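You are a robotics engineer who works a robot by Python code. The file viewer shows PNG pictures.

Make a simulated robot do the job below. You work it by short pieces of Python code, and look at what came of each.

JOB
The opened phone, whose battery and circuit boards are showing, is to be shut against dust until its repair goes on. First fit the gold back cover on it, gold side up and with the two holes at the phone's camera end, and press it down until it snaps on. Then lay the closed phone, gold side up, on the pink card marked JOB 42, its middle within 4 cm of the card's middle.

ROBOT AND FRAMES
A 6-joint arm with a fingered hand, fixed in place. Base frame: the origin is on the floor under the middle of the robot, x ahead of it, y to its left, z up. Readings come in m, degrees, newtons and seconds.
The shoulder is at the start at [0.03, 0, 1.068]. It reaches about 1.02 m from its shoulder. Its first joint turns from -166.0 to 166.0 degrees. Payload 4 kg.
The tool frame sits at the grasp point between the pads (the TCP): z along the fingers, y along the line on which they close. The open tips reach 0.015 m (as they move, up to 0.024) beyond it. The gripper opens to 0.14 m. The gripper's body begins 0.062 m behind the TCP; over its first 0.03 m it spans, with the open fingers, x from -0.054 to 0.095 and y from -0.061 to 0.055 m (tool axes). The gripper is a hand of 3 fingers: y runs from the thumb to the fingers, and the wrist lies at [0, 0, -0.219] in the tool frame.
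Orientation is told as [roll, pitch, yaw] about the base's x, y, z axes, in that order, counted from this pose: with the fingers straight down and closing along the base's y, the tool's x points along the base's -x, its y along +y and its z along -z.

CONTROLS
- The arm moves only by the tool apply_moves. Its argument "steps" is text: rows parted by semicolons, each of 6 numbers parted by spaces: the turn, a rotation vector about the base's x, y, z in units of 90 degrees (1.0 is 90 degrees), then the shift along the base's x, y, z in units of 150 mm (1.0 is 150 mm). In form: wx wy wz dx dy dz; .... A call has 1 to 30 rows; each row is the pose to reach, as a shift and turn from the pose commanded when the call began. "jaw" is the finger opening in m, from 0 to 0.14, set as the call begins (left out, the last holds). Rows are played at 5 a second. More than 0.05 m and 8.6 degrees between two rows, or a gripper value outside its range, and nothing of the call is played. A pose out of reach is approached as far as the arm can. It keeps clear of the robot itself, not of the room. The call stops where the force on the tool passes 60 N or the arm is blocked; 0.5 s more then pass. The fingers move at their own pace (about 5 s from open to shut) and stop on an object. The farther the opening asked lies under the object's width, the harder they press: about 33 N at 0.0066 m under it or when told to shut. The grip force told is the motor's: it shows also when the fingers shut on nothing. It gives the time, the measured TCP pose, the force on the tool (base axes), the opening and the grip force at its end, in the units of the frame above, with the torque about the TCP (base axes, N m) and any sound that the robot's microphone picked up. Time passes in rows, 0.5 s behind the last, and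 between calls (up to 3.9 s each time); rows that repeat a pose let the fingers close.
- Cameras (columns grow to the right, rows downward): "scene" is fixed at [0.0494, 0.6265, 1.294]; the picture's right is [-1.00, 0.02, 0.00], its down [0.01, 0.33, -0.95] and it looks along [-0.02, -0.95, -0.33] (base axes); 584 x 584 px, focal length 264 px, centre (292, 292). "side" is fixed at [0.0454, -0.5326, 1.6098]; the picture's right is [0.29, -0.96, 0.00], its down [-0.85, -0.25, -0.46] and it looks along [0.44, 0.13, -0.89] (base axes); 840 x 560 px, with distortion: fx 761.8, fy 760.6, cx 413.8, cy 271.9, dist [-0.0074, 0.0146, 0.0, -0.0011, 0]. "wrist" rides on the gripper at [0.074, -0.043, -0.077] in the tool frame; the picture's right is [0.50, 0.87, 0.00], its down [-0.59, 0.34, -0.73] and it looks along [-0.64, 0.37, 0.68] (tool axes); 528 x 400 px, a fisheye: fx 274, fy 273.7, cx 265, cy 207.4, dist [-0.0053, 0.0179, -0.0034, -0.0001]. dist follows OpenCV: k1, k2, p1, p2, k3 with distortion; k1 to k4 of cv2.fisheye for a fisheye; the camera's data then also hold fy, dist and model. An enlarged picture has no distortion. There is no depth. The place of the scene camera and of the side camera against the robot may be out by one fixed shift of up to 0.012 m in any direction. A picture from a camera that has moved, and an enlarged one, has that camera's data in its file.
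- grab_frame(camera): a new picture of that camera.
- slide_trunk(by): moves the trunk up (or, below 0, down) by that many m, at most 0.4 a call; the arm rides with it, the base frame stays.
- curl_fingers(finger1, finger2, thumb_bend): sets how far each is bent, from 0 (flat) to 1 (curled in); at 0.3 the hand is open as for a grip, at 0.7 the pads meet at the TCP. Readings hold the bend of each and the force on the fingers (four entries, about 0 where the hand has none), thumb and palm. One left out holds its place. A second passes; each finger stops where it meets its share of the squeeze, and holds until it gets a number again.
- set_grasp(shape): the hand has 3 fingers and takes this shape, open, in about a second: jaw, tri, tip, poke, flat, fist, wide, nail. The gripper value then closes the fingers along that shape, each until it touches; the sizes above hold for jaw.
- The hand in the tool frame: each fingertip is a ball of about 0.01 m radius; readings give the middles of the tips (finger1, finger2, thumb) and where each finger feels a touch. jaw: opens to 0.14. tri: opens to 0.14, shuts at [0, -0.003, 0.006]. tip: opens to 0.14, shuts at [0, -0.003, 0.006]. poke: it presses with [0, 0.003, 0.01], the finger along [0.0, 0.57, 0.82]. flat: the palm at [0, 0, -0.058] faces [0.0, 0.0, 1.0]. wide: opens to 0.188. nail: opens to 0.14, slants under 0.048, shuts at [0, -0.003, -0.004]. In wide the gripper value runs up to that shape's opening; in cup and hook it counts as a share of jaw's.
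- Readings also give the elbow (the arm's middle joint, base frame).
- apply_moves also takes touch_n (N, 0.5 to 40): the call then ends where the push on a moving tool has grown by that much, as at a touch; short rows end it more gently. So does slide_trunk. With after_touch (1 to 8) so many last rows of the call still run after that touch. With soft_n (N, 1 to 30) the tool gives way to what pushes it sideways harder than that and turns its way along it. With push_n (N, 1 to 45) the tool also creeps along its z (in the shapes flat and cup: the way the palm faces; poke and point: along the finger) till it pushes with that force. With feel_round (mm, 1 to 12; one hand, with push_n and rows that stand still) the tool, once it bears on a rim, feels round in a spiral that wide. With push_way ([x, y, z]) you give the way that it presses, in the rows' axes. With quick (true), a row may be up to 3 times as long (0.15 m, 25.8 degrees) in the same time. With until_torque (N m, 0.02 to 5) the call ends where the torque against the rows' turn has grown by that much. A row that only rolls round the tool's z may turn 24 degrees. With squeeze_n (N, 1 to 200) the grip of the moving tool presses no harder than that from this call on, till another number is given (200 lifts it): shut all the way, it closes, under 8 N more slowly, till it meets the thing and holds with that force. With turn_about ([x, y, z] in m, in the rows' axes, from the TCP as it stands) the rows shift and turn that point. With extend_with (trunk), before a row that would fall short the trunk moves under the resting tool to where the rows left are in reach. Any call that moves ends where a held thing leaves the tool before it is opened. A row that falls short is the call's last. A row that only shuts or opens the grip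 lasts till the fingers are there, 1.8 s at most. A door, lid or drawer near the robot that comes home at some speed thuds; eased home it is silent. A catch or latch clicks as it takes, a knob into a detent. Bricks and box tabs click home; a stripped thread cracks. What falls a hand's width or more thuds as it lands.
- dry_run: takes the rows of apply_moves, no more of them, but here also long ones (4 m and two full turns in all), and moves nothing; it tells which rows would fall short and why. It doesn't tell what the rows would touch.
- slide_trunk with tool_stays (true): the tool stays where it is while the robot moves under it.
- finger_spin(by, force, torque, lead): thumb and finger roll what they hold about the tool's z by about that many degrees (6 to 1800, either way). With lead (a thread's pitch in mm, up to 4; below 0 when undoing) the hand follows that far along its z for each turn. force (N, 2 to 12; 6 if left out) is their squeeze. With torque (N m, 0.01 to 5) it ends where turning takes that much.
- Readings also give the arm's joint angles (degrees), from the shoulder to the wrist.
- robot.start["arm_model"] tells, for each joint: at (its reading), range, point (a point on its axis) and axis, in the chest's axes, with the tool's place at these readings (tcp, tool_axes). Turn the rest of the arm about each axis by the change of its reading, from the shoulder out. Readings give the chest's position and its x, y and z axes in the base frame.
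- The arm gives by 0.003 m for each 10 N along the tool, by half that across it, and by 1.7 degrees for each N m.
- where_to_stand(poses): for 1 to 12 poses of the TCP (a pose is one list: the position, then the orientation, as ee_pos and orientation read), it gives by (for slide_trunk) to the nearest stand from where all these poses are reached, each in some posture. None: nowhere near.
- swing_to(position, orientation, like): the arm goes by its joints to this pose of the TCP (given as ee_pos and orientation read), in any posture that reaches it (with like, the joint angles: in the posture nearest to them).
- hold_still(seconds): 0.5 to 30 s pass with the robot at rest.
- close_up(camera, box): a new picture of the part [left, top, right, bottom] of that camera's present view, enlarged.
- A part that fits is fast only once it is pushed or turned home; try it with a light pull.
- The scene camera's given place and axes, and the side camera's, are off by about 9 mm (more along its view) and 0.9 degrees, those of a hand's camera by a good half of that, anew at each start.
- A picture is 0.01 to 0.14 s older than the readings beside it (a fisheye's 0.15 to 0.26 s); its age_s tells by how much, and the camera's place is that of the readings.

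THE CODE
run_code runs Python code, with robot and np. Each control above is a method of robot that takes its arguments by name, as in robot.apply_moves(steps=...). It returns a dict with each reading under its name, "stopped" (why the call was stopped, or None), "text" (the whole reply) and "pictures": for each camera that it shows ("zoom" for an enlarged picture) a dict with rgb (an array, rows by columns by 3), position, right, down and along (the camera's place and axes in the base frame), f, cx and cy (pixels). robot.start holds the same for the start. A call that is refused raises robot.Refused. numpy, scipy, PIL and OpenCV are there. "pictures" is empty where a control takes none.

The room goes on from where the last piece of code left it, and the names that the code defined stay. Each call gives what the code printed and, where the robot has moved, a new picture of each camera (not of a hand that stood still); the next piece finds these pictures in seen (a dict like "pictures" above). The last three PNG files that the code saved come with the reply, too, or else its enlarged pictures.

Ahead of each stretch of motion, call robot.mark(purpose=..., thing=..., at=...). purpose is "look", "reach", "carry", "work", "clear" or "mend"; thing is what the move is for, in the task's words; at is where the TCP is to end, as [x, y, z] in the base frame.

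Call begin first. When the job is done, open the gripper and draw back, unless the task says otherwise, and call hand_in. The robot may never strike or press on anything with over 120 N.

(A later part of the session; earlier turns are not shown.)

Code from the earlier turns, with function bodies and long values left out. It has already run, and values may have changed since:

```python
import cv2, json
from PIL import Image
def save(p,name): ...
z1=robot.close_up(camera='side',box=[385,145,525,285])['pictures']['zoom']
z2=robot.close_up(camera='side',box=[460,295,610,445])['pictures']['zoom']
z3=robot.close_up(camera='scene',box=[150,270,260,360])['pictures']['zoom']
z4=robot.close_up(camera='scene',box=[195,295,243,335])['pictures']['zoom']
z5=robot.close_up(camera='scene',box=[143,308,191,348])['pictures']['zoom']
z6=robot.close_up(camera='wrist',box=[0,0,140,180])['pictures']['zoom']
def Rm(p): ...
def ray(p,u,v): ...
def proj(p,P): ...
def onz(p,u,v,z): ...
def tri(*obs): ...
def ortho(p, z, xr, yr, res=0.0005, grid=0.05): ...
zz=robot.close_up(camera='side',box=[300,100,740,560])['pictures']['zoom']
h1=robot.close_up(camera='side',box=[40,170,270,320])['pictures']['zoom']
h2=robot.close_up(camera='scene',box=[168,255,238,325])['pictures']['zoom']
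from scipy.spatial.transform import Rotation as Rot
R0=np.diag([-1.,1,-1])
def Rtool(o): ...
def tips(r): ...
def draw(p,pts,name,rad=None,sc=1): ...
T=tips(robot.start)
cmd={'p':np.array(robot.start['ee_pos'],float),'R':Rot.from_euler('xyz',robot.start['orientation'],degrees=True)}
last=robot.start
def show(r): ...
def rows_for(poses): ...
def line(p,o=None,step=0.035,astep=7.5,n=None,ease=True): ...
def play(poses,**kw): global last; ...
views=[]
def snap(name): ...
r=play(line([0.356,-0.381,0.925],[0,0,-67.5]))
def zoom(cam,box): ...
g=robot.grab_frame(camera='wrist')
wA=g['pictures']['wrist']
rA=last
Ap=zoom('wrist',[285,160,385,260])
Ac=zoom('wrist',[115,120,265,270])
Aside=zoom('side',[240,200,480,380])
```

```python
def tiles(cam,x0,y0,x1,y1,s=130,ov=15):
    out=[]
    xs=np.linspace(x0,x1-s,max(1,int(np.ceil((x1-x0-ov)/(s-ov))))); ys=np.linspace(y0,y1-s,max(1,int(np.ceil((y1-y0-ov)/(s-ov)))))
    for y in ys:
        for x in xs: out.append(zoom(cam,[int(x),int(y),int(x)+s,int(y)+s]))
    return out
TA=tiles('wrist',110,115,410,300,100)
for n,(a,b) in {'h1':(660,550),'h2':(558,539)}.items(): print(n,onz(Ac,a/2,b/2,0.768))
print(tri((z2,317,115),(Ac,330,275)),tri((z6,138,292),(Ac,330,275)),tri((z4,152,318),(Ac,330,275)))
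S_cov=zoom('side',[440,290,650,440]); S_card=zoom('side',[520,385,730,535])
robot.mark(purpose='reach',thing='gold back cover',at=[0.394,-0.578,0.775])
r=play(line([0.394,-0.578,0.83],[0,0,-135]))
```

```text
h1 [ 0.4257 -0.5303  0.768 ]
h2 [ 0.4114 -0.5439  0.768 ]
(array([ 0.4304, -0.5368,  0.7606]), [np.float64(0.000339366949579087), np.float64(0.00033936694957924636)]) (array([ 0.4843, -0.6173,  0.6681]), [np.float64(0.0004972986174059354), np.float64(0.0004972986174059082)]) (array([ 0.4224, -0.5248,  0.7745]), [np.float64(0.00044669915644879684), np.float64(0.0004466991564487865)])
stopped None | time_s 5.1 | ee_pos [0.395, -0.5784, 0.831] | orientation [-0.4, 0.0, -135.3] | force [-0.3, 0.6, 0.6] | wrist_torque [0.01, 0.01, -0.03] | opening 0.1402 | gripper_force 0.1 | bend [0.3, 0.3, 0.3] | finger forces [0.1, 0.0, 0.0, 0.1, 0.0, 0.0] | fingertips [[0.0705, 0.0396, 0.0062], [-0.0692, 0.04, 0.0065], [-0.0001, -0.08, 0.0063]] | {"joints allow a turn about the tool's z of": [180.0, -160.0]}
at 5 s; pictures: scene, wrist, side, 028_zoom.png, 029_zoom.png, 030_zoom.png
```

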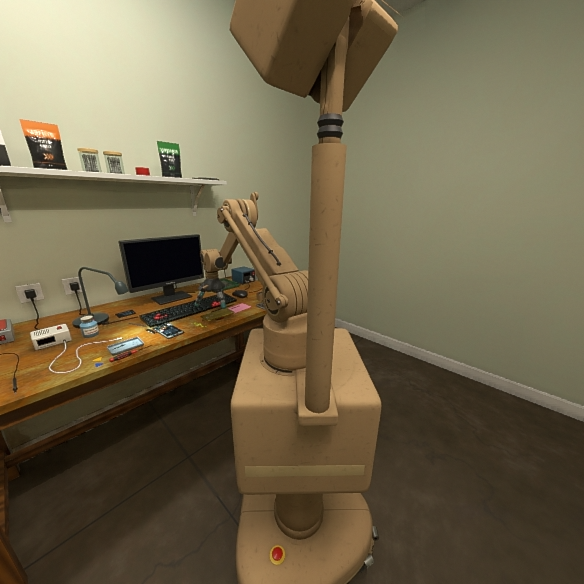

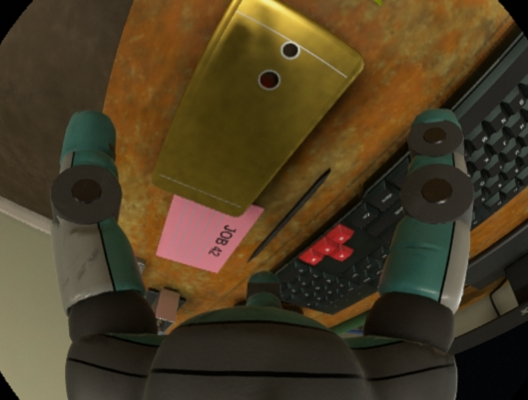

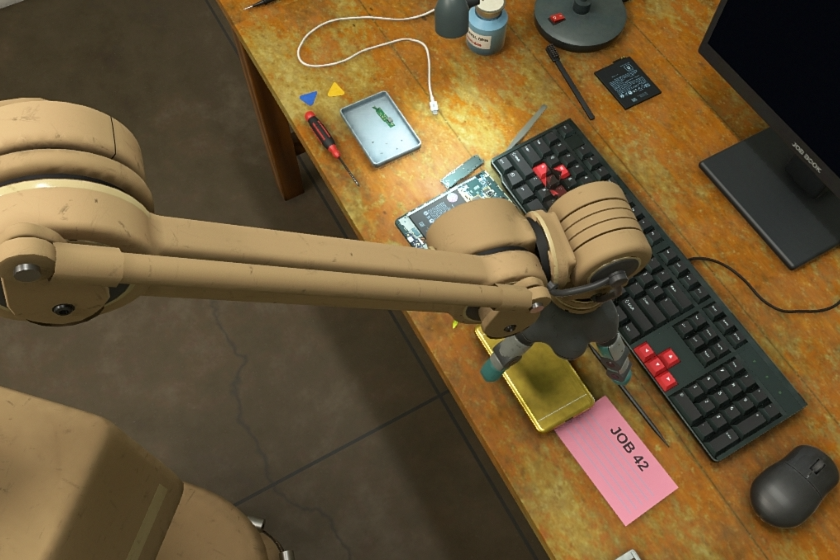

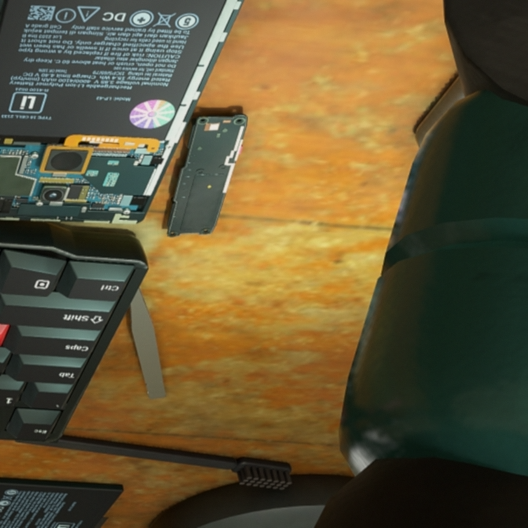

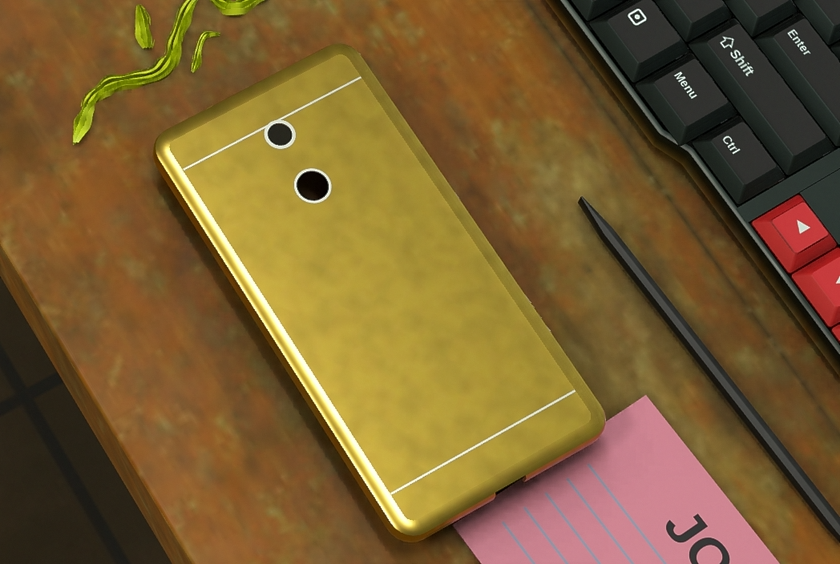

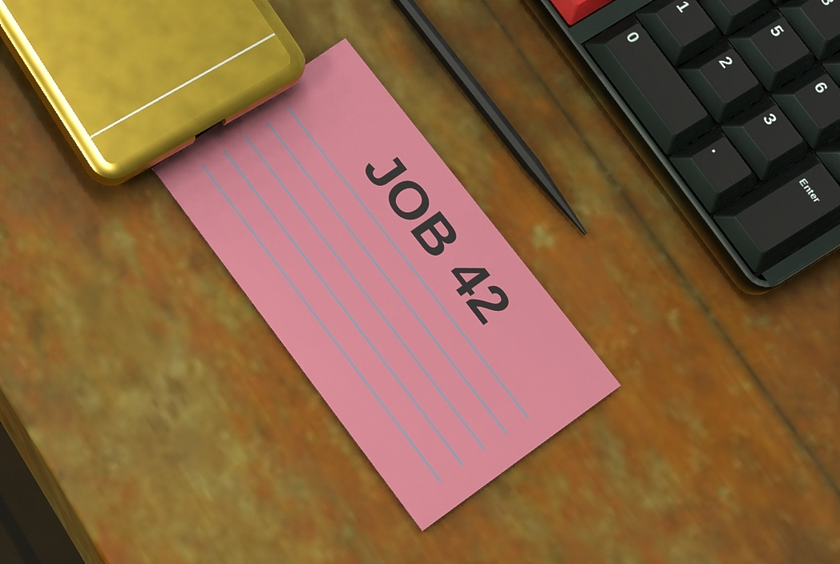

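```python
wB=robot.grab_frame(camera='wrist')['pictures']['wrist']; rB=last
TB=tiles('wrist',100,0,528,320,130)
TS=tiles('side',560,120,840,560,130)
TC=tiles('scene',130,285,260,345,50,8)
def ortho_m(p,z,xr,yr,res):
    xs=xr[1]-res*np.arange(int(round((xr[1]-xr[0])/res))); ys=yr[1]-res*np.arange(int(round((yr[1]-yr[0])/res)))
    X,Y=np.meshgrid(xs,ys,indexing='ij')
    P=np.stack([X,Y,np.full(X.shape,z)],-1); C=(P-p['position'])@Rm(p).T
    assert p.get('dist') is None
    u=(C[...,0]/C[...,2]*p['f']+p['cx']).astype(np.float32); v=(C[...,1]/C[...,2]*p['f']+p['cy']).astype(np.float32)
    u-=0.5;v-=0.5
    h,w=p['rgb'].shape[:2]; m=(C[...,2]>0)&(u>2)&(v>2)&(u<w-3)&(v<h-3)
    return cv2.remap(np.ascontiguousarray(p['rgb']).astype(np.uint8),np.clip(u,-5,5000),np.clip(v,-5,5000),cv2.INTER_LINEAR),m
def mosaic(ps,z,xr,yr,res):
    out=None
    for p in ps:
        im,m=ortho_m(p,z,xr,yr,res)
        if out is None: out=np.zeros_like(im)
        out[m]=im[m]
    return out
XR,YR,RES,ZM=(0.2,0.75),(-0.9,-0.3),0.0004,0.755
sets={'S0':[z6],'A':TA+[Ap],'B':TB,'side':[zz,z1,z2,S_cov,S_card],'scene':[z3,z4,z5]}
M={k:mosaic(v,ZM,XR,YR,RES) for k,v in sets.items()}
Image.fromarray(np.vstack([np.hstack([M['A'],M['B']]),np.hstack([M['side'],M['S0']])])).resize((1200,1100)).save('a.png')
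```

```text
at 5 s; pictures: a.png
```

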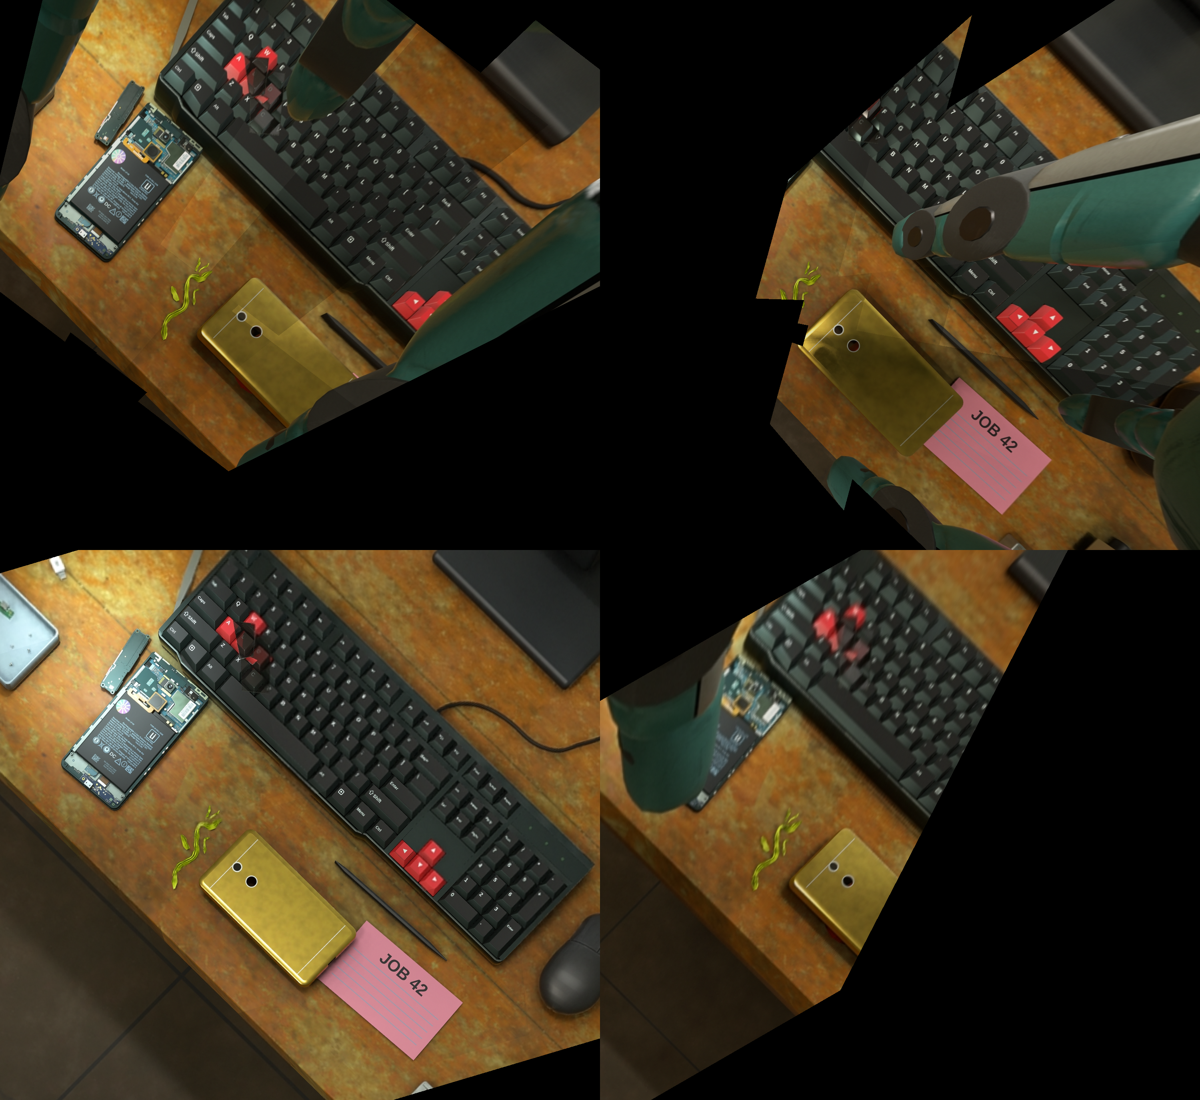

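```python
from scipy.optimize import least_squares
def hp(im):
    f=np.log(im.astype(np.float32)+12)
    return cv2.GaussianBlur(f,(0,0),1.2)-cv2.GaussianBlur(f,(0,0),9)
def woodmask(im):
    f=cv2.GaussianBlur(im.astype(np.float32),(0,0),1.5)
    return (f[...,0]>70)&(f[...,0]>f[...,2]*1.25)
def match(Href,H,pts,W=22,S=60,thr=0.62):
    out={}
    for i,(c,r_) in enumerate(pts):
        c=int(c);r_=int(r_)
        if min(c,r_)<W+S+1 or r_>H.shape[0]-W-S-2 or c>H.shape[1]-W-S-2: continue
        t=Href[r_-W:r_+W+1,c-W:c+W+1]; s=H[r_-W-S:r_+W+S+1,c-W-S:c+W+S+1]
        if s.std()<1e-4: continue
        m=cv2.matchTemplate(s,t,cv2.TM_CCOEFF_NORMED); _,mx,_,(x,y)=cv2.minMaxLoc(m)
        if mx<thr or mx>0.999 or x in(0,2*S) or y in (0,2*S): continue
        m2=m.copy(); cv2.circle(m2,(x,y),6,-1,-1)
        if m2.max()>mx-0.15: continue
        dx=0.5*(m[y,x-1]-m[y,x+1])/(m[y,x-1]-2*mx+m[y,x+1]); dy=0.5*(m[y-1,x]-m[y+1,x])/(m[y-1,x]-2*mx+m[y+1,x])
        out[i]=(c+x-S+dx,r_+y-S+dy)
    return out
def m2w(c,r_): return np.array([XR[1]-RES*r_,YR[1]-RES*c,ZM])
def w2m(P): return ((YR[1]-P[1])/RES,(XR[1]-P[0])/RES)
H={k:hp(v) for k,v in M.items()}
mask=woodmask(M['side']).astype(np.uint8)
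cv2.fillPoly(mask,[np.array([w2m(p) for p in [(0.478,-0.551),(0.416,-0.491),(0.306,-0.602),(0.367,-0.662)]],np.int32)],0)
cv2.fillPoly(mask,[np.array([w2m(p) for p in [(0.545,-0.3),(0.2,-0.65),(0.2,-0.3)]],np.int32)],0)
mask=cv2.morphologyEx(mask,cv2.MORPH_CLOSE,np.ones((9,9)))
mask=cv2.erode(mask,np.ones((49,49)))
pts=cv2.goodFeaturesToTrack(H['side'][...,1].copy(),600,0.0003,18,mask=mask,blockSize=15)[:,0]
mt={k:match(H['side'],H[k],pts) for k in M if k!='side'}
print(len(pts),{k:len(v) for k,v in mt.items()})
im=M['side'].copy()
for k,col in zip(mt,[(255,0,0),(0,255,0),(0,0,255),(255,255,255)]):
    for i,q in mt[k].items(): cv2.line(im,tuple(int(a) for a in pts[i]),tuple(int(a) for a in q),col,2)
Image.fromarray(im).resize((1000,917)).save('a.png')
```

```text
600 {'S0': 95, 'A': 224, 'B': 194, 'scene': 218}
at 5 s; pictures: a.png
```

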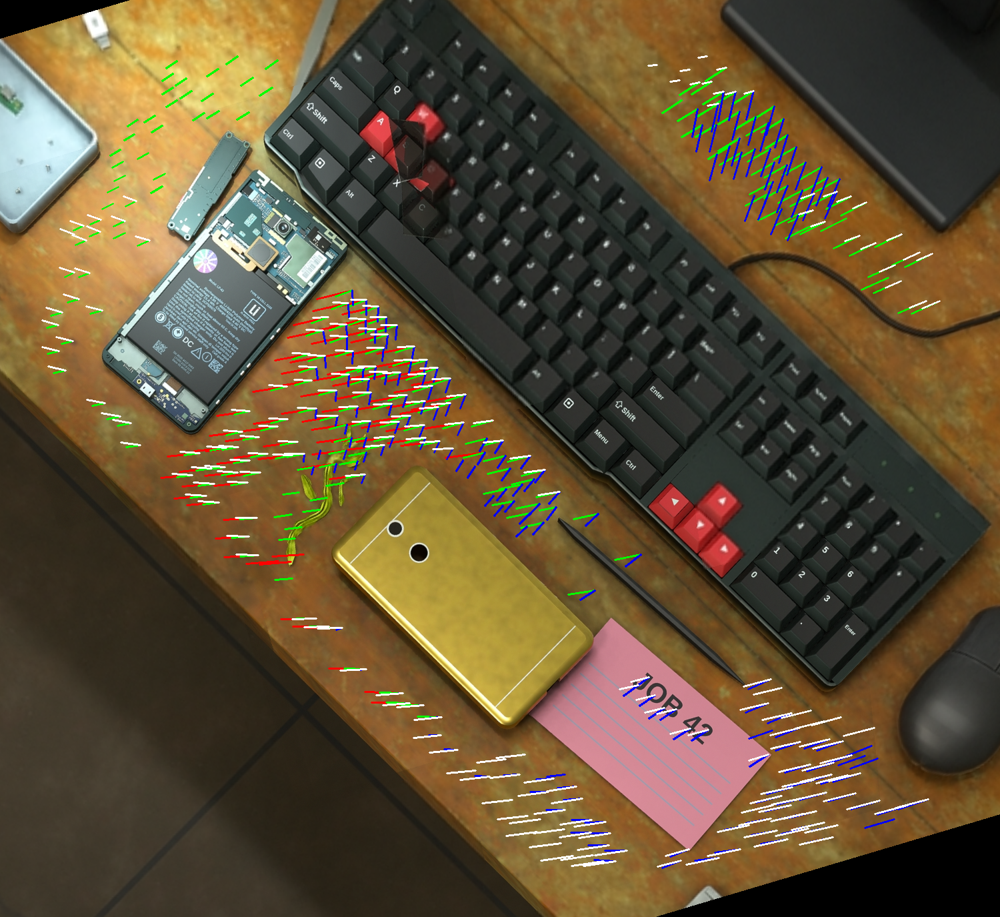

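```python
for p,r_ in ((z6,robot.start),(wA,rA),(wB,rB)):
    Rt=Rtool(r_['orientation']); print(Rt.T@(p['position']-r_['ee_pos']), (Rm(p)@Rt).ravel())
def corr(p,d):
    R=Rm(p); q=dict(p)
    q['position']=np.array(p['position'])+R.T@d[3:6]
    R2=Rot.from_rotvec(d[:3]).as_matrix().T@R
    q['right'],q['down'],q['along']=R2; return q
def camdirs(p,P):
    X=(P-p['position'])@Rm(p).T; return X/np.linalg.norm(X,axis=1)[:,None]
def hit(p,D,z):
    d=D@Rm(p); return p['position']+d*((z-p['position'][2])/d[:,2])[:,None]
wkeys=['S0','A','B']
def delta(x,k):
    if k=='side': return x[6:12]
    if k=='scene': return x[12:18]
    if k not in wkeys: return x[:6]
    i=wkeys.index(k); return x[:6]+x[19+6*i:25+6*i]
def build(mt,cams):
    obs={}
    for k,m in mt.items():
        idx=list(m); obs[k]=(camdirs(cams['side'],np.array([m2w(*pts[i].astype(int)) for i in idx])),camdirs(cams[k],np.array([m2w(*m[i]) for i in idx])))
    return obs
obs=build(mt,{k:v[0] for k,v in sets.items()})
ZT_prior=None
def res(x,raw=False):
    cs=corr(sets['side'][0],delta(x,'side')); out={}
    for k,(a,b) in obs.items():
        out[k]=(hit(cs,a,x[18])-hit(corr(sets[k][0],delta(x,k)),b,x[18]))[:,:2]
    if raw: return out
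    e=np.concatenate([v.ravel()/0.0005 for v in out.values()]); e=np.sign(e)*np.sqrt(np.log1p(e**2))
    d=np.radians
    sig=np.array([d(.4)]*3+[.003]*3+([d(.7)]*3+[.009]*3)*2+[1]+([d(.12)]*3+[.0006]*3)*len(wkeys))
    x0=np.zeros(len(x));x0[18]=0.75
    if ZT_prior: x0[18],sig[18]=ZT_prior
    return np.concatenate([e,(x-x0)/sig])
x=np.zeros(19+6*len(wkeys));x[18]=0.75
sol=least_squares(res,x,x_scale=0.003);x=sol.x
# re-match with corrected cameras
def refine():
    global ZM,M,H,mt,obs,sol,x,pts
    ZM=x[18]; cs={k:[corr(p,delta(x,k)) for p in v] for k,v in sets.items()}
    pts=np.array([w2m(P) for P in hit(cs['side'][0],Dside,ZM)]).astype(int)
    M={k:mosaic(v,ZM,XR,YR,RES) for k,v in cs.items()}; H={k:hp(v) for k,v in M.items()}
    mt={k:match(H['side'],H[k],pts,S=25) for k in M if k!='side'}
    obs=build(mt,{k:v[0] for k,v in cs.items()})
    sol=least_squares(res,x,x_scale=0.003);x=sol.x
    sd=np.sqrt(np.diag(np.linalg.inv(sol.jac.T@sol.jac)))
    for n,i in [('wrist',0),('side',6),('scene',12)]+[(k,19+6*j) for j,k in enumerate(wkeys)]: print(n,np.degrees(x[i:i+3]),x[i+3:i+6],'sd',np.degrees(sd[i:i+3]),sd[i+3:i+6])
    print('zt',x[18],sd[18],{k:(len(v),np.median(np.abs(v))) for k,v in res(x,True).items()})
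Dside=camdirs(sets['side'][0],np.array([m2w(*p.astype(int)) for p in pts]))
refine()
```

```text
[ 0.0726 -0.0446 -0.0763] [ 0.5007  0.8656 -0.0006 -0.589   0.3403 -0.733  -0.6343  0.3674  0.6802]
[ 0.0744 -0.04   -0.0775] [ 0.4994  0.8664  0.0003 -0.587   0.3386 -0.7354 -0.6372  0.3671  0.6777]
[ 0.0733 -0.0419 -0.0776] [ 0.5001  0.866   0.0002 -0.5868  0.3391 -0.7353 -0.6368  0.3676  0.6778]
wrist [ 0.1954 -0.307   0.0264] [-0.0013 -0.002  -0.0034] sd [0.0715 0.1609 0.1529] [0.0007 0.002  0.0019]
side [0.0705 0.3493 0.8524] [-0.0128  0.0039  0.0033] sd [0.0486 0.1089 0.1822] [0.0013 0.0015 0.0032]
scene [ 0.0683  0.3749 -0.313 ] [-0.0049  0.0027  0.0017] sd [0.0123 0.1944 0.0681] [0.0038 0.0027 0.004 ]
S0 [ 0.0106 -0.4451  0.2927] [ 0.0002 -0.0001 -0.0003] sd [0.0769 0.0712 0.0717] [0.0006 0.0005 0.0005]
A [ 0.0316 -0.0603  0.1085] [-0.0002  0.0005  0.0004] sd [0.0714 0.0702 0.0694] [0.0005 0.0004 0.0005]
B [-0.0246  0.4778 -0.3988] [-0.0001 -0.0005 -0.0002] sd [0.0733 0.0705 0.0702] [0.0006 0.0005 0.0005]
zt 0.7489889400668376 0.002958763049859859 {'S0': (131, np.float64(7.169025505043836e-05)), 'A': (238, np.float64(6.170929289672777e-05)), 'B': (205, np.float64(4.644381845989032e-05)), 'scene': (235, np.float64(7.079150782979271e-05))}
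at 5 s; pictures: none, as the robot has not moved
```

```python
def res(x,raw=False):
    cs=corr(sets['side'][0],delta(x,'side')); out={}
    for k,(a,b) in obs.items():
        out[k]=(hit(cs,a,x[18])-hit(corr(sets[k][0],delta(x,k)),b,x[18]))[:,:2]
    if raw: return out
    e=np.concatenate([v.ravel()/0.0003 for v in out.values()]); e=np.sign(e)*np.sqrt(np.log1p(e**2))
    d=np.radians
    sig=np.array([d(.4)]*3+[.003]*3+([d(.7)]*3+[.009]*3)*2+[1]+([d(.15),d(.15),d(.5)]+[.0012]*3)*len(wkeys))
    y=x.copy();y[18]-=0.75
    for i,k in enumerate(wkeys): y[19+6*i:22+6*i]=Rm(sets[k][0]).T@y[19+6*i:22+6*i]
    if ZT_prior: y[18]=x[18]-ZT_prior[0]; sig[18]=ZT_prior[1]
    return np.concatenate([e,y/sig])
refine()
C=lambda p,k: corr(p,delta(x,k))
Bc=zoom('wrist',[140,0,380,240]); Bh=zoom('wrist',[220,0,370,150]); Bscene=zoom('scene',[192,280,240,328])
def crop(p,z,c,hd,L=0.10,Wd=0.06,res=0.0002):
    # image right = heading, up = left normal
    u=np.array([np.cos(np.radians(hd)),np.sin(np.radians(hd)),0]);v=np.array([-u[1],u[0],0])
    a=np.arange(-round(L/res),round(L/res)+1)*res;b=-np.arange(-round(Wd/res),round(Wd/res)+1)*res
    P=np.array([c[0],c[1],z])+a[None,:,None]*u+b[:,None,None]*v
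    uv=(proj(p,P.reshape(-1,3)).reshape(len(b),len(a),2)-0.5).astype(np.float32)
    return cv2.remap(np.ascontiguousarray(p['rgb']).astype(np.uint8),np.clip(uv[...,0],-5,5000),np.clip(uv[...,1],-5,5000),cv2.INTER_CUBIC)
P1=tri((C(z2,'side'),317.5,115.5),(C(z4,'scene'),152.5,318.5),(C(Ac,'A'),330.2,275.2));P2=tri((C(z2,'side'),350.5,167),(C(z4,'scene'),197.5,303.5),(C(Ac,'A'),279.2,269.8))
print(P1,P2)
cc=(0.389,-0.566)
ims=[crop(p,P1[0][2],cc,45) for p in (C(S_cov,'side'),C(Bc,'B'))]
Image.fromarray(np.vstack(ims)).save('a.png')
draw(C(Bscene,'scene'),tips(rB),'b.png',0.01,2)
draw(Bc,[],'c.png',sc=2)
```

```text
wrist [ 0.2001 -0.1864 -0.0839] [-0.0016 -0.0019 -0.0036] sd [0.0857 0.2182 0.2054] [0.0011 0.0021 0.002 ]
side [0.0557 0.2899 0.7363] [-0.0122  0.0036  0.0052] sd [0.0312 0.1218 0.2246] [0.0015 0.0016 0.0039]
scene [ 0.072   0.2538 -0.3562] [-0.0035  0.0021  0.0058] sd [0.0079 0.2395 0.0827] [0.0047 0.0027 0.0055]
S0 [ 0.0259 -0.4823  0.325 ] [ 0.0001 -0.0004 -0.0004] sd [0.088  0.1923 0.1814] [0.0011 0.001  0.0009]
A [ 0.0311 -0.0888  0.1249] [-0.0002  0.0007  0.0005] sd [0.0858 0.192  0.181 ] [0.0009 0.0008 0.0008]
B [-0.0328  0.4604 -0.3826] [-0.0001 -0.0005 -0.0006] sd [0.0865 0.1922 0.1811] [0.0011 0.0009 0.001 ]
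zt 0.7500210431179594 0.00325616015271944 {'S0': (131, np.float64(7.123873544517823e-05)), 'A': (239, np.float64(5.7136955855630056e-05)), 'B': (204, np.float64(4.172245716693723e-05)), 'scene': (235, np.float64(6.952864706694095e-05))}
(array([ 0.4194, -0.5292,  0.77  ]), [np.float64(0.00022913679178641582), np.float64(0.00026067835371658876), np.float64(6.931209680385394e-05)]) (array([ 0.4054, -0.5429,  0.7699]), [np.float64(9.46426798145164e-05), np.float64(0.00015094850419252403), np.float64(0.0001742185356986158)])
at 5 s; pictures: a.png, b.png, c.png
```

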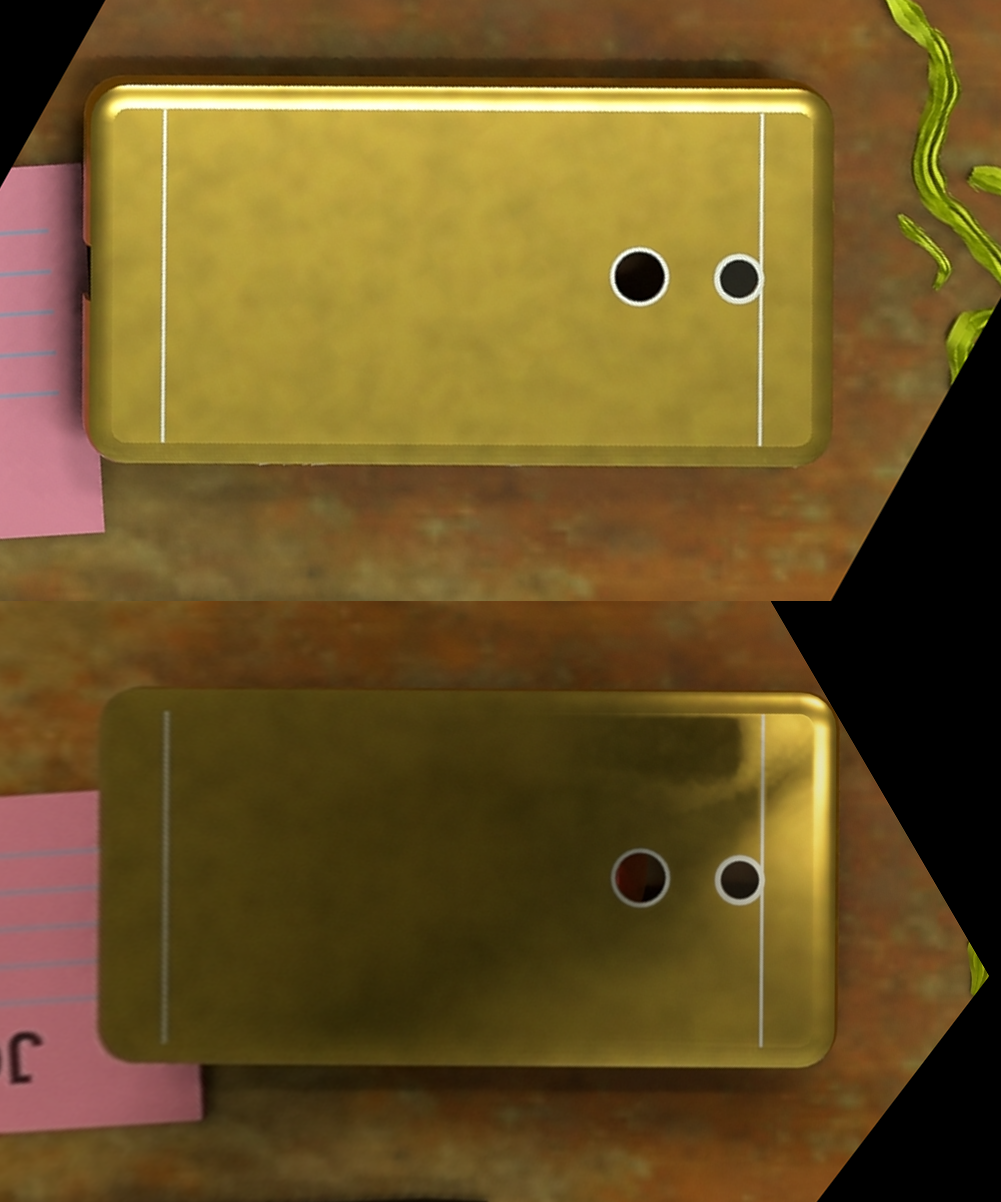

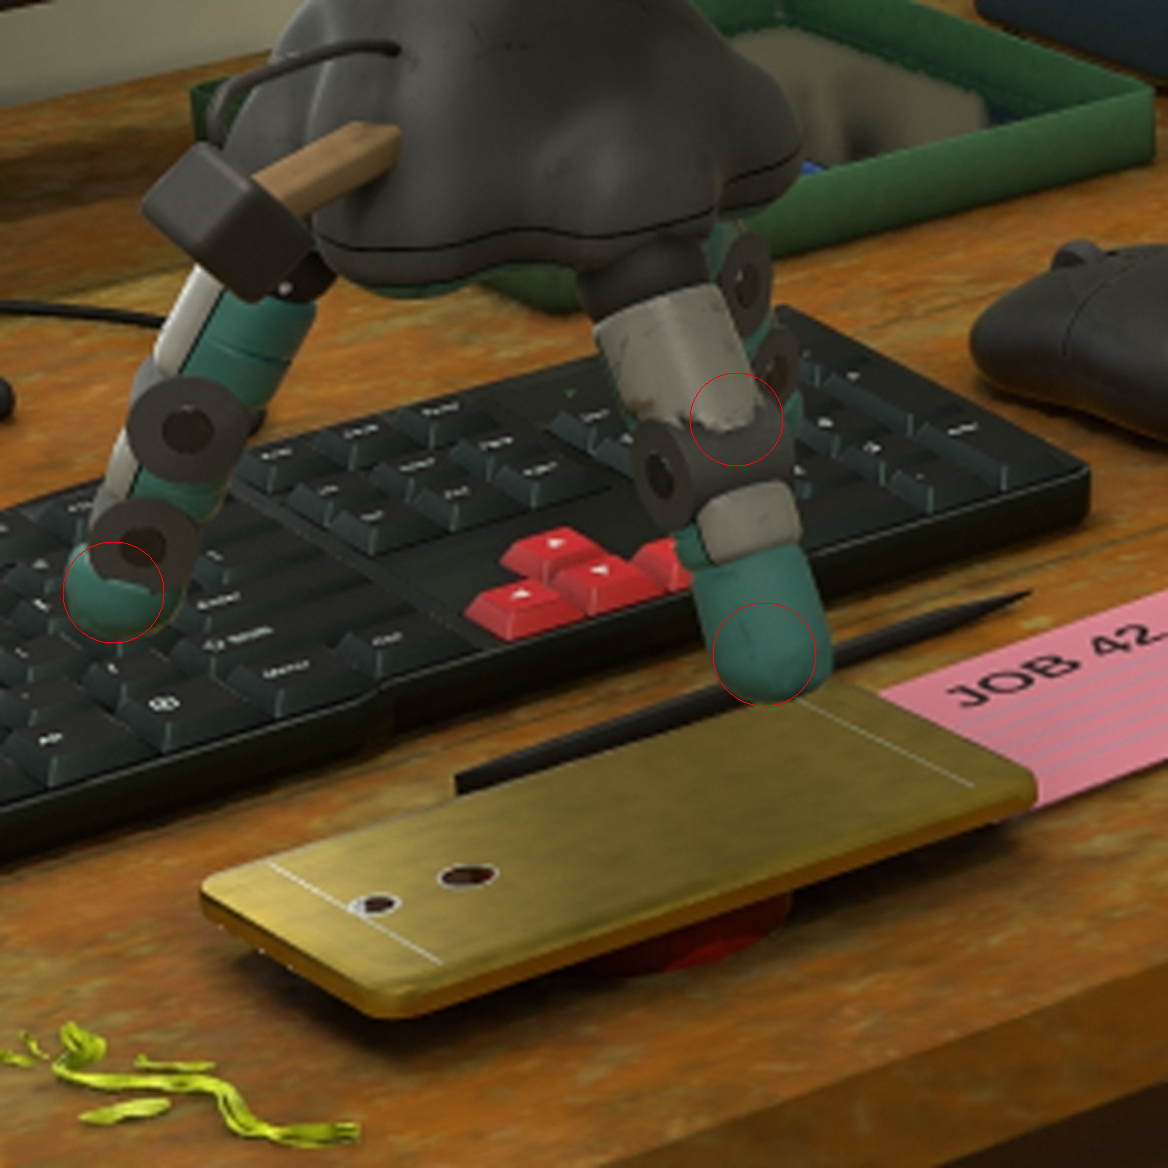

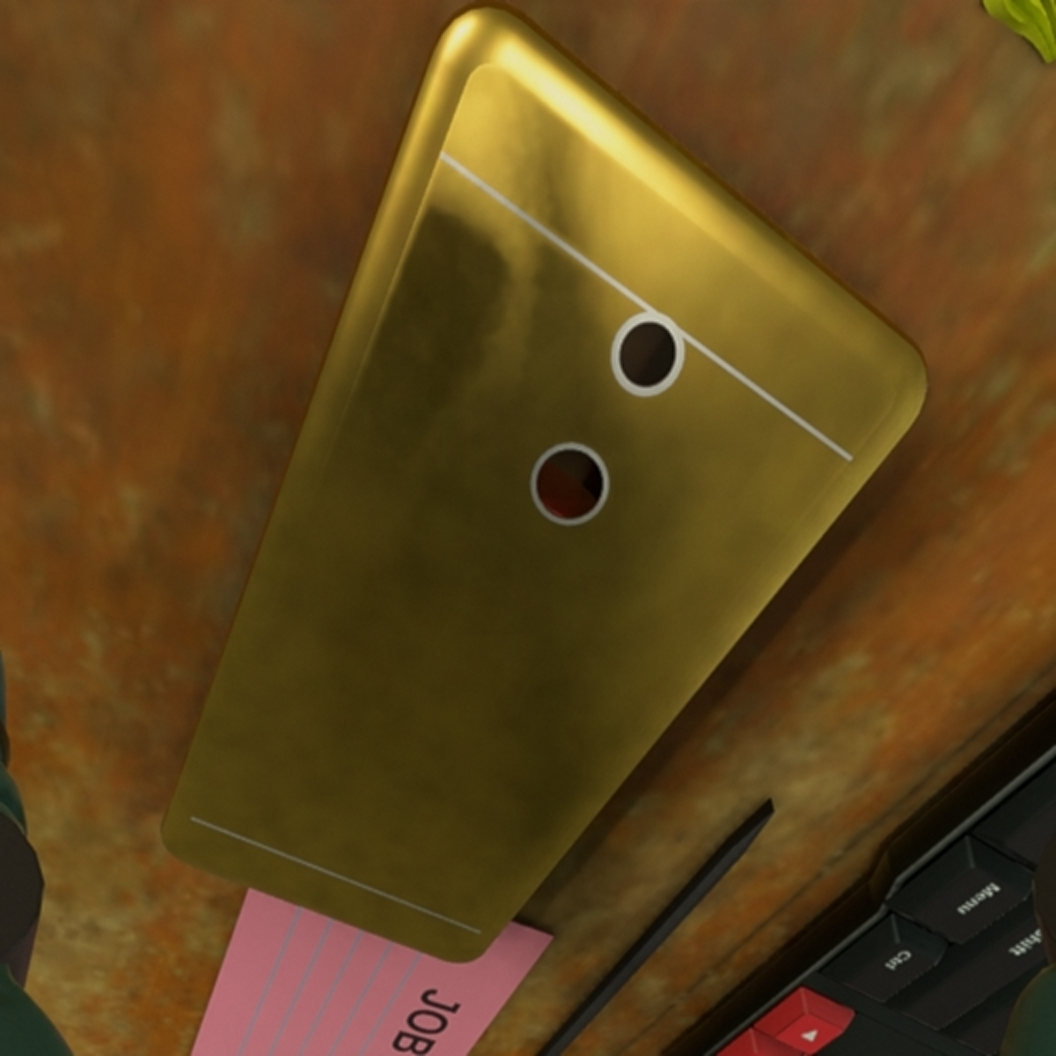

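```python
def uv_(hd): u=np.array([np.cos(np.radians(hd)),np.sin(np.radians(hd)),0]);return u,np.array([-u[1],u[0],0])
u,v=uv_(45); cov_c=np.array([*cc,0.77])-0.0074*u+0.0045*v; cov_h=44.66; print(cov_c)
cA,cS,cC=C(Ap,'A'),C(z1,'side'),C(z5,'scene')
for n,a,b in [('sticker',(581,642),(409,212)),('5',(657,436),(303,274)),('fp',(389,745),(511,223)),('cam',(361,821),(561,196)),('scr1',(315,197),(297,452)),('boss1',(288,269),(331,438)),('boss2',(799,292),(219,290)),('tab',(247,322),(362,431)),('tab2',(181,606),(506,348)),('brd',(694,655),(389,168))]:
    print(n,tri((cA,a[0]/2+.25,a[1]/2+.25),(cS,b[0]+.5,b[1]+.5)))
pc=(0.562,-0.430)
Image.fromarray(np.vstack([crop(p,0.755,pc,-40) for p in (cS,cA)])).save('a.png')
def outline(c,hd,z,L=0.0752,W=0.0378,r=0.008):
    u,v=uv_(hd); P=[]
    for k,(a,b) in enumerate([(1,1),(-1,1),(-1,-1),(1,-1)]):
        for t in np.radians(np.linspace(90*k,90*k+90,8)): P.append(np.array([c[0],c[1],z])+u*(a*(L-r)+r*np.cos(t))+v*(b*(W-r)+r*np.sin(t)))
    return np.array(P)
def over(p,outs,name=None,sc=2):
    im=cv2.resize(np.ascontiguousarray(p['rgb']).astype(np.uint8),None,fx=sc,fy=sc,interpolation=cv2.INTER_CUBIC)
    im=(255*(im/255.)**0.7).astype(np.uint8)
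    for P,col in zip(outs,[(255,0,0),(0,255,255),(255,0,255),(0,255,0)]):
        cv2.polylines(im,[np.round((proj(p,P)*sc-0.5)*16).astype(np.int32)],True,col,1,cv2.LINE_AA,4)
    if name: Image.fromarray(im).save(name)
    return im
over(C(z4,'scene'),[outline(cov_c,cov_h,0.763),outline(cov_c,cov_h,0.768)],'b.png')
```

```text
[ 0.3806 -0.5681  0.77  ]
sticker (array([ 0.5866, -0.4187,  0.7562]), [np.float64(0.00023653645500709334), np.float64(0.00023653645500712936)])
5 (array([ 0.554 , -0.3916,  0.7559]), [np.float64(7.1711240548441124e-06), np.float64(7.171124055039313e-06)])
fp (array([ 0.5909, -0.4522,  0.7567]), [np.float64(7.721812343184536e-05), np.float64(7.721812343166917e-05)])
cam (array([ 0.6061, -0.4655,  0.7562]), [np.float64(1.5243200118780172e-05), np.float64(1.5243200118649304e-05)])
scr1 (array([ 0.4904, -0.4071,  0.7549]), [np.float64(5.9745616708556894e-05), np.float64(5.9745616708552605e-05)])
boss1 (array([ 0.4986, -0.416 ,  0.7546]), [np.float64(0.00021627536699060393), np.float64(0.00021627536699059873)])
boss2 (array([ 0.5416, -0.3666,  0.7548]), [np.float64(0.00023610530280550546), np.float64(0.0002361053028055284)])
tab (array([ 0.5037, -0.4248,  0.7544]), [np.float64(6.807915930322676e-05), np.float64(6.807915930298668e-05)])
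tab2 (array([ 0.546 , -0.4614,  0.7544]), [np.float64(0.00030936283556474964), np.float64(0.00030936283556474113)])
brd (array([ 0.6033, -0.4077,  0.7533]), [np.float64(3.1475074138140166e-05), np.float64(3.1475074138242514e-05)])
at 5 s; pictures: a.png, b.png
```

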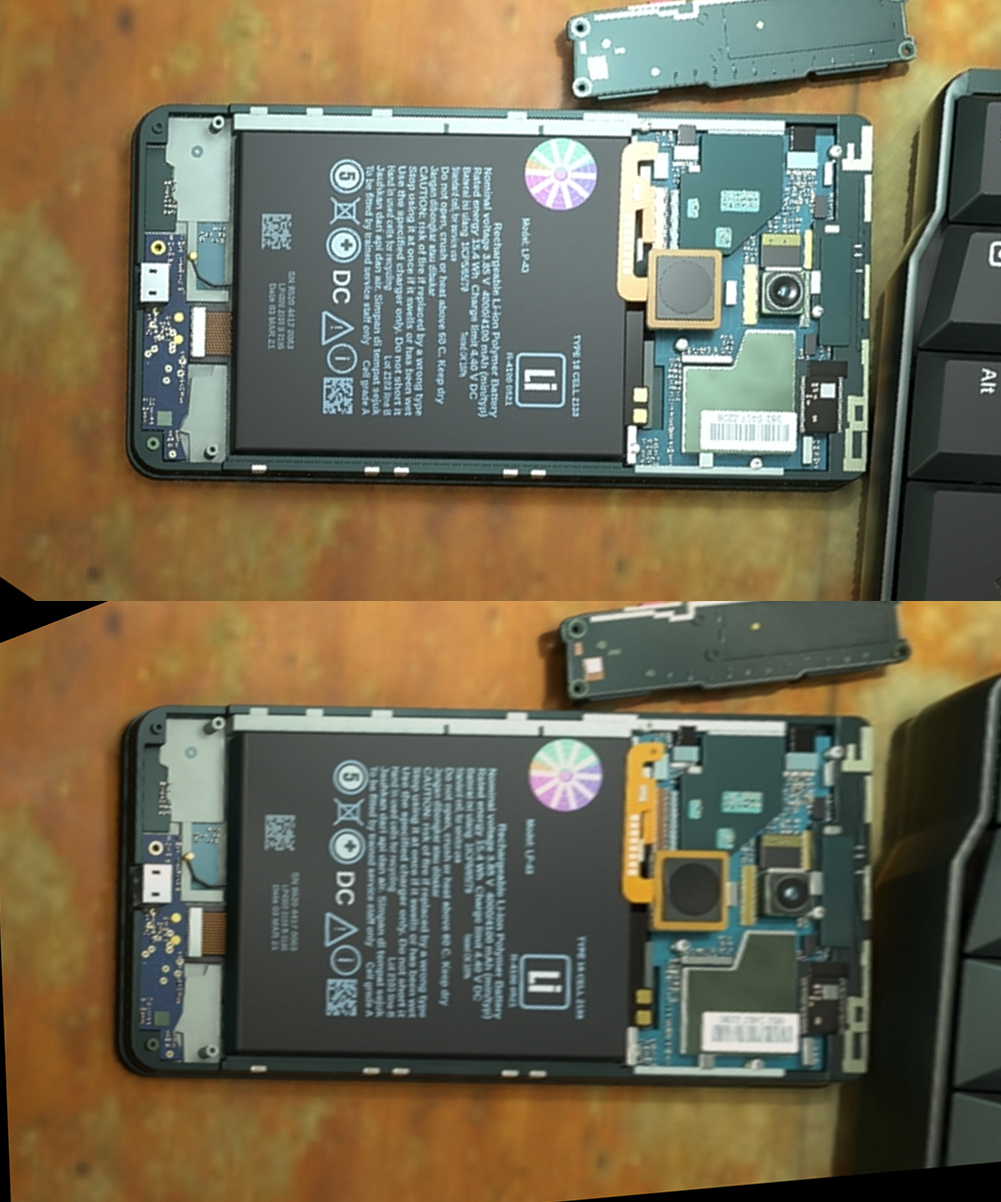

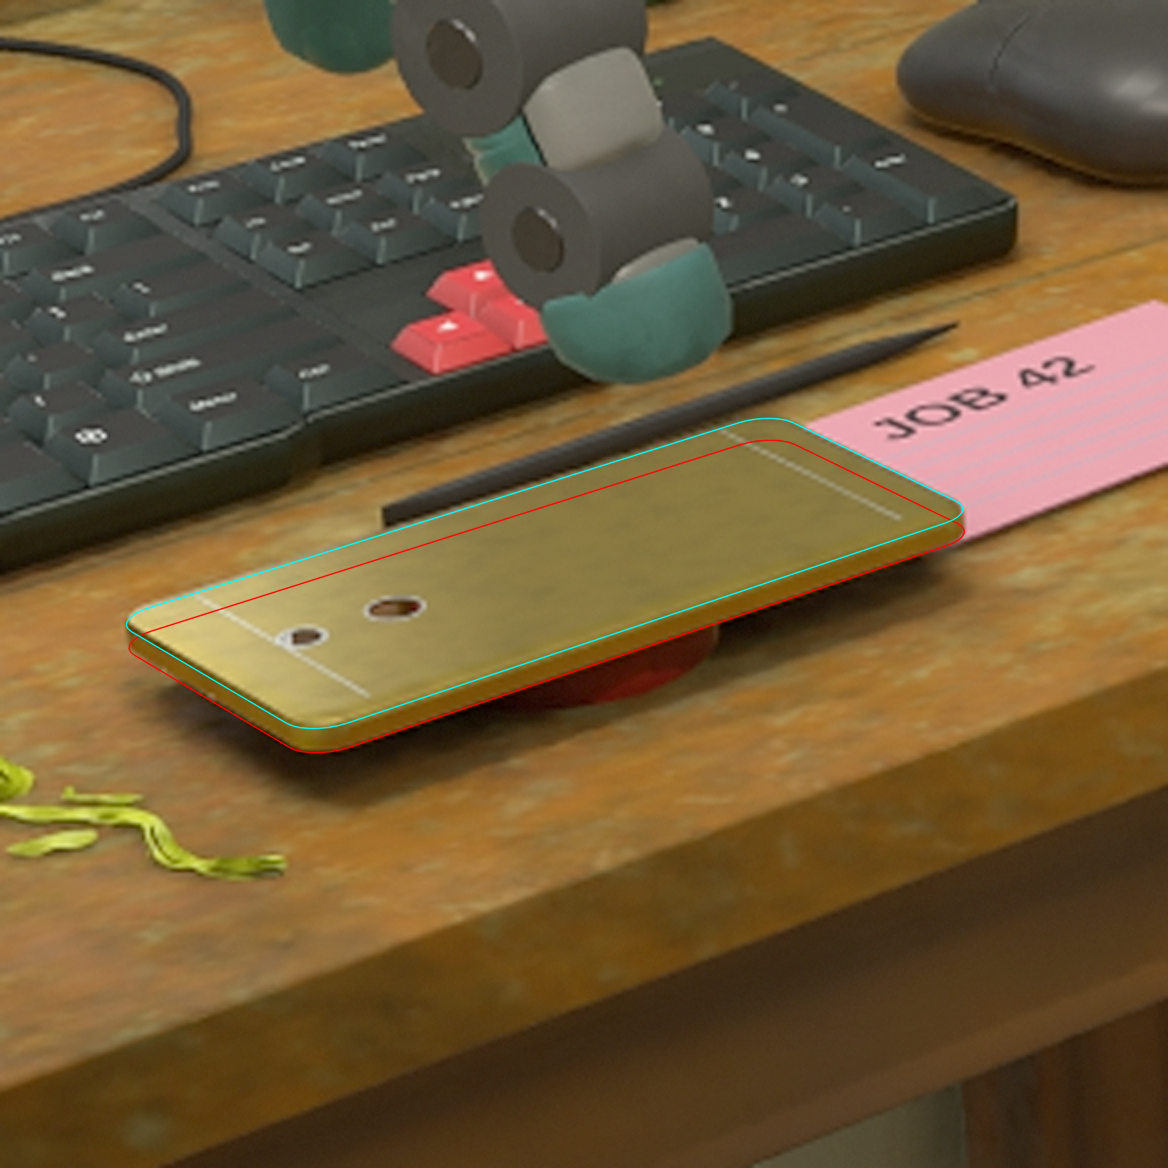

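```python
Rn=np.array([[0.5,0.866,0],[-0.5875,0.3392,-0.7346],[-0.6362,0.3673,0.6785]]); pn=np.array([0.0736,-0.0425,-0.077])
mount=x[:6].copy(); mount[3]=0.0009; mount[1]=np.radians(-0.1)
def intool(p,m=None):
    q=dict(p); q['position']=pn; q['right'],q['down'],q['along']=Rn; return corr(q,mount if m is None else m)
F1=zoom('wrist',[380,90,500,230]);FT=zoom('wrist',[30,90,150,230]);F2=zoom('wrist',[220,250,310,340])
def ballsil(p,c,r=0.01):
    d=c-p['position'];L=np.linalg.norm(d);d/=L;a=np.cross(d,[0.3,0.2,1]);a/=np.linalg.norm(a);b=np.cross(d,a)
    t=np.linspace(0,2*np.pi,40)[:,None]; return c-d*r*r/L+r*np.sqrt(1-r*r/L/L)*(a*np.cos(t)+b*np.sin(t))
ims=[]
for p,i in ((FT,2),(F2,1),(F1,0)):
    q=intool(p); q0=intool(p,np.zeros(6)); c=np.array(rB['fingertips'][i])
    im=over(q,[ballsil(q,c)],sc=1); cv2.polylines(im,[np.round(proj(q0,ballsil(q0,c))).astype(np.int32)],True,(0,255,255),1); ims.append(im)
Image.fromarray(np.hstack(ims)).save('a.png')
Bs=zoom('side',[465,300,645,420])
q=C(Bs,'side');over(q,[ballsil(q,c) for c in tips(rB)],'b.png',1)
ph_c=np.array([0.5637,-0.4295,0.75]);ph_h=-41.0
O=[outline(ph_c,ph_h,0.7515),outline(ph_c,ph_h,0.7547,0.0738,0.0364,0.0066)]
Image.fromarray(np.hstack([over(cA,O),over(cC,O)[:1056,150:1100]])).save('c.png')
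```

```text
at 5 s; pictures: a.png, b.png
```

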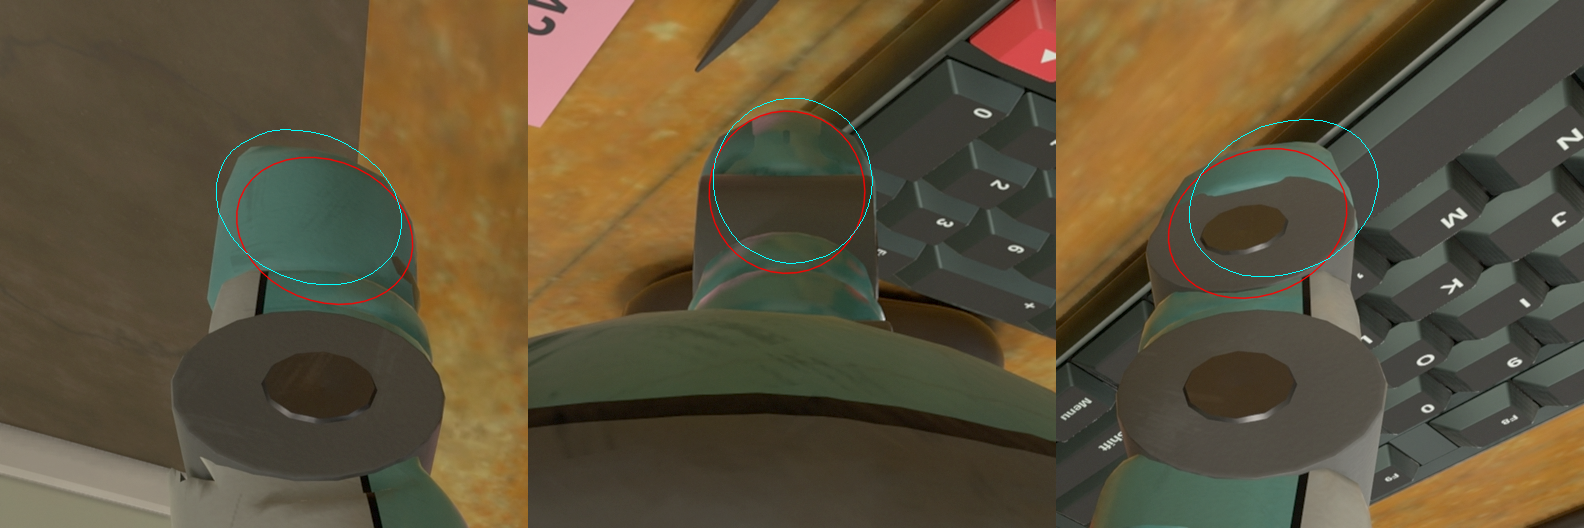

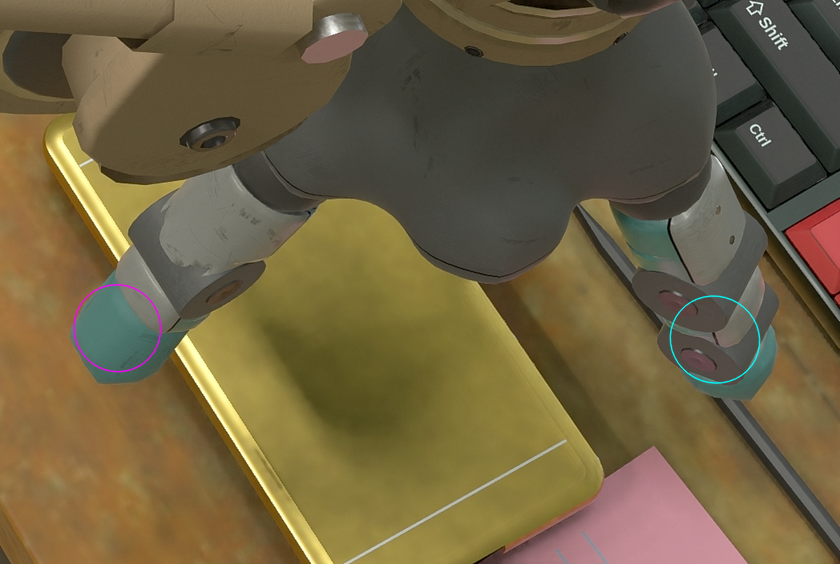

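```python
robot.mark(purpose='reach',thing='gold back cover',at=[0.3897,-0.5815,0.782])
r=play(line([0.3897,-0.5815,0.782],[0,0,-135.6],step=0.012),jaw=0.124)
rG=r
Gs=zoom('scene',[192,287,240,335]); q=C(Gs,'scene');over(q,[ballsil(q,c) for c in tips(r)],'a.png',2)
Gd=zoom('side',[460,310,640,430]);q=C(Gd,'side');over(q,[ballsil(q,c) for c in tips(r)],'b.png',1)
print(tips(r))
```

```text
stopped None | time_s 6.7 | ee_pos [0.3898, -0.5835, 0.7829] | orientation [-0.3, -0.1, -135.6] | force [0.3, 0.0, -0.2] | wrist_torque [-0.02, 0.0, -0.01] | opening 0.1252 | gripper_force 0.1 | bend [0.35, 0.35, 0.34] | finger forces [0.0, 0.0, 0.0, 0.0, 0.0, 0.0] | fingertips [[0.0617, 0.0354, 0.0058], [-0.0609, 0.0356, 0.0062], [-0.0004, -0.0725, 0.0058]] | {"joints allow a turn about the tool's z of": [180.0, -160.0]}
[[ 0.4586 -0.5656  0.7768]
 [ 0.3712 -0.6515  0.7766]
 [ 0.3388 -0.532   0.7775]]
at 7 s; pictures: scene, wrist, side, a.png, b.png
```

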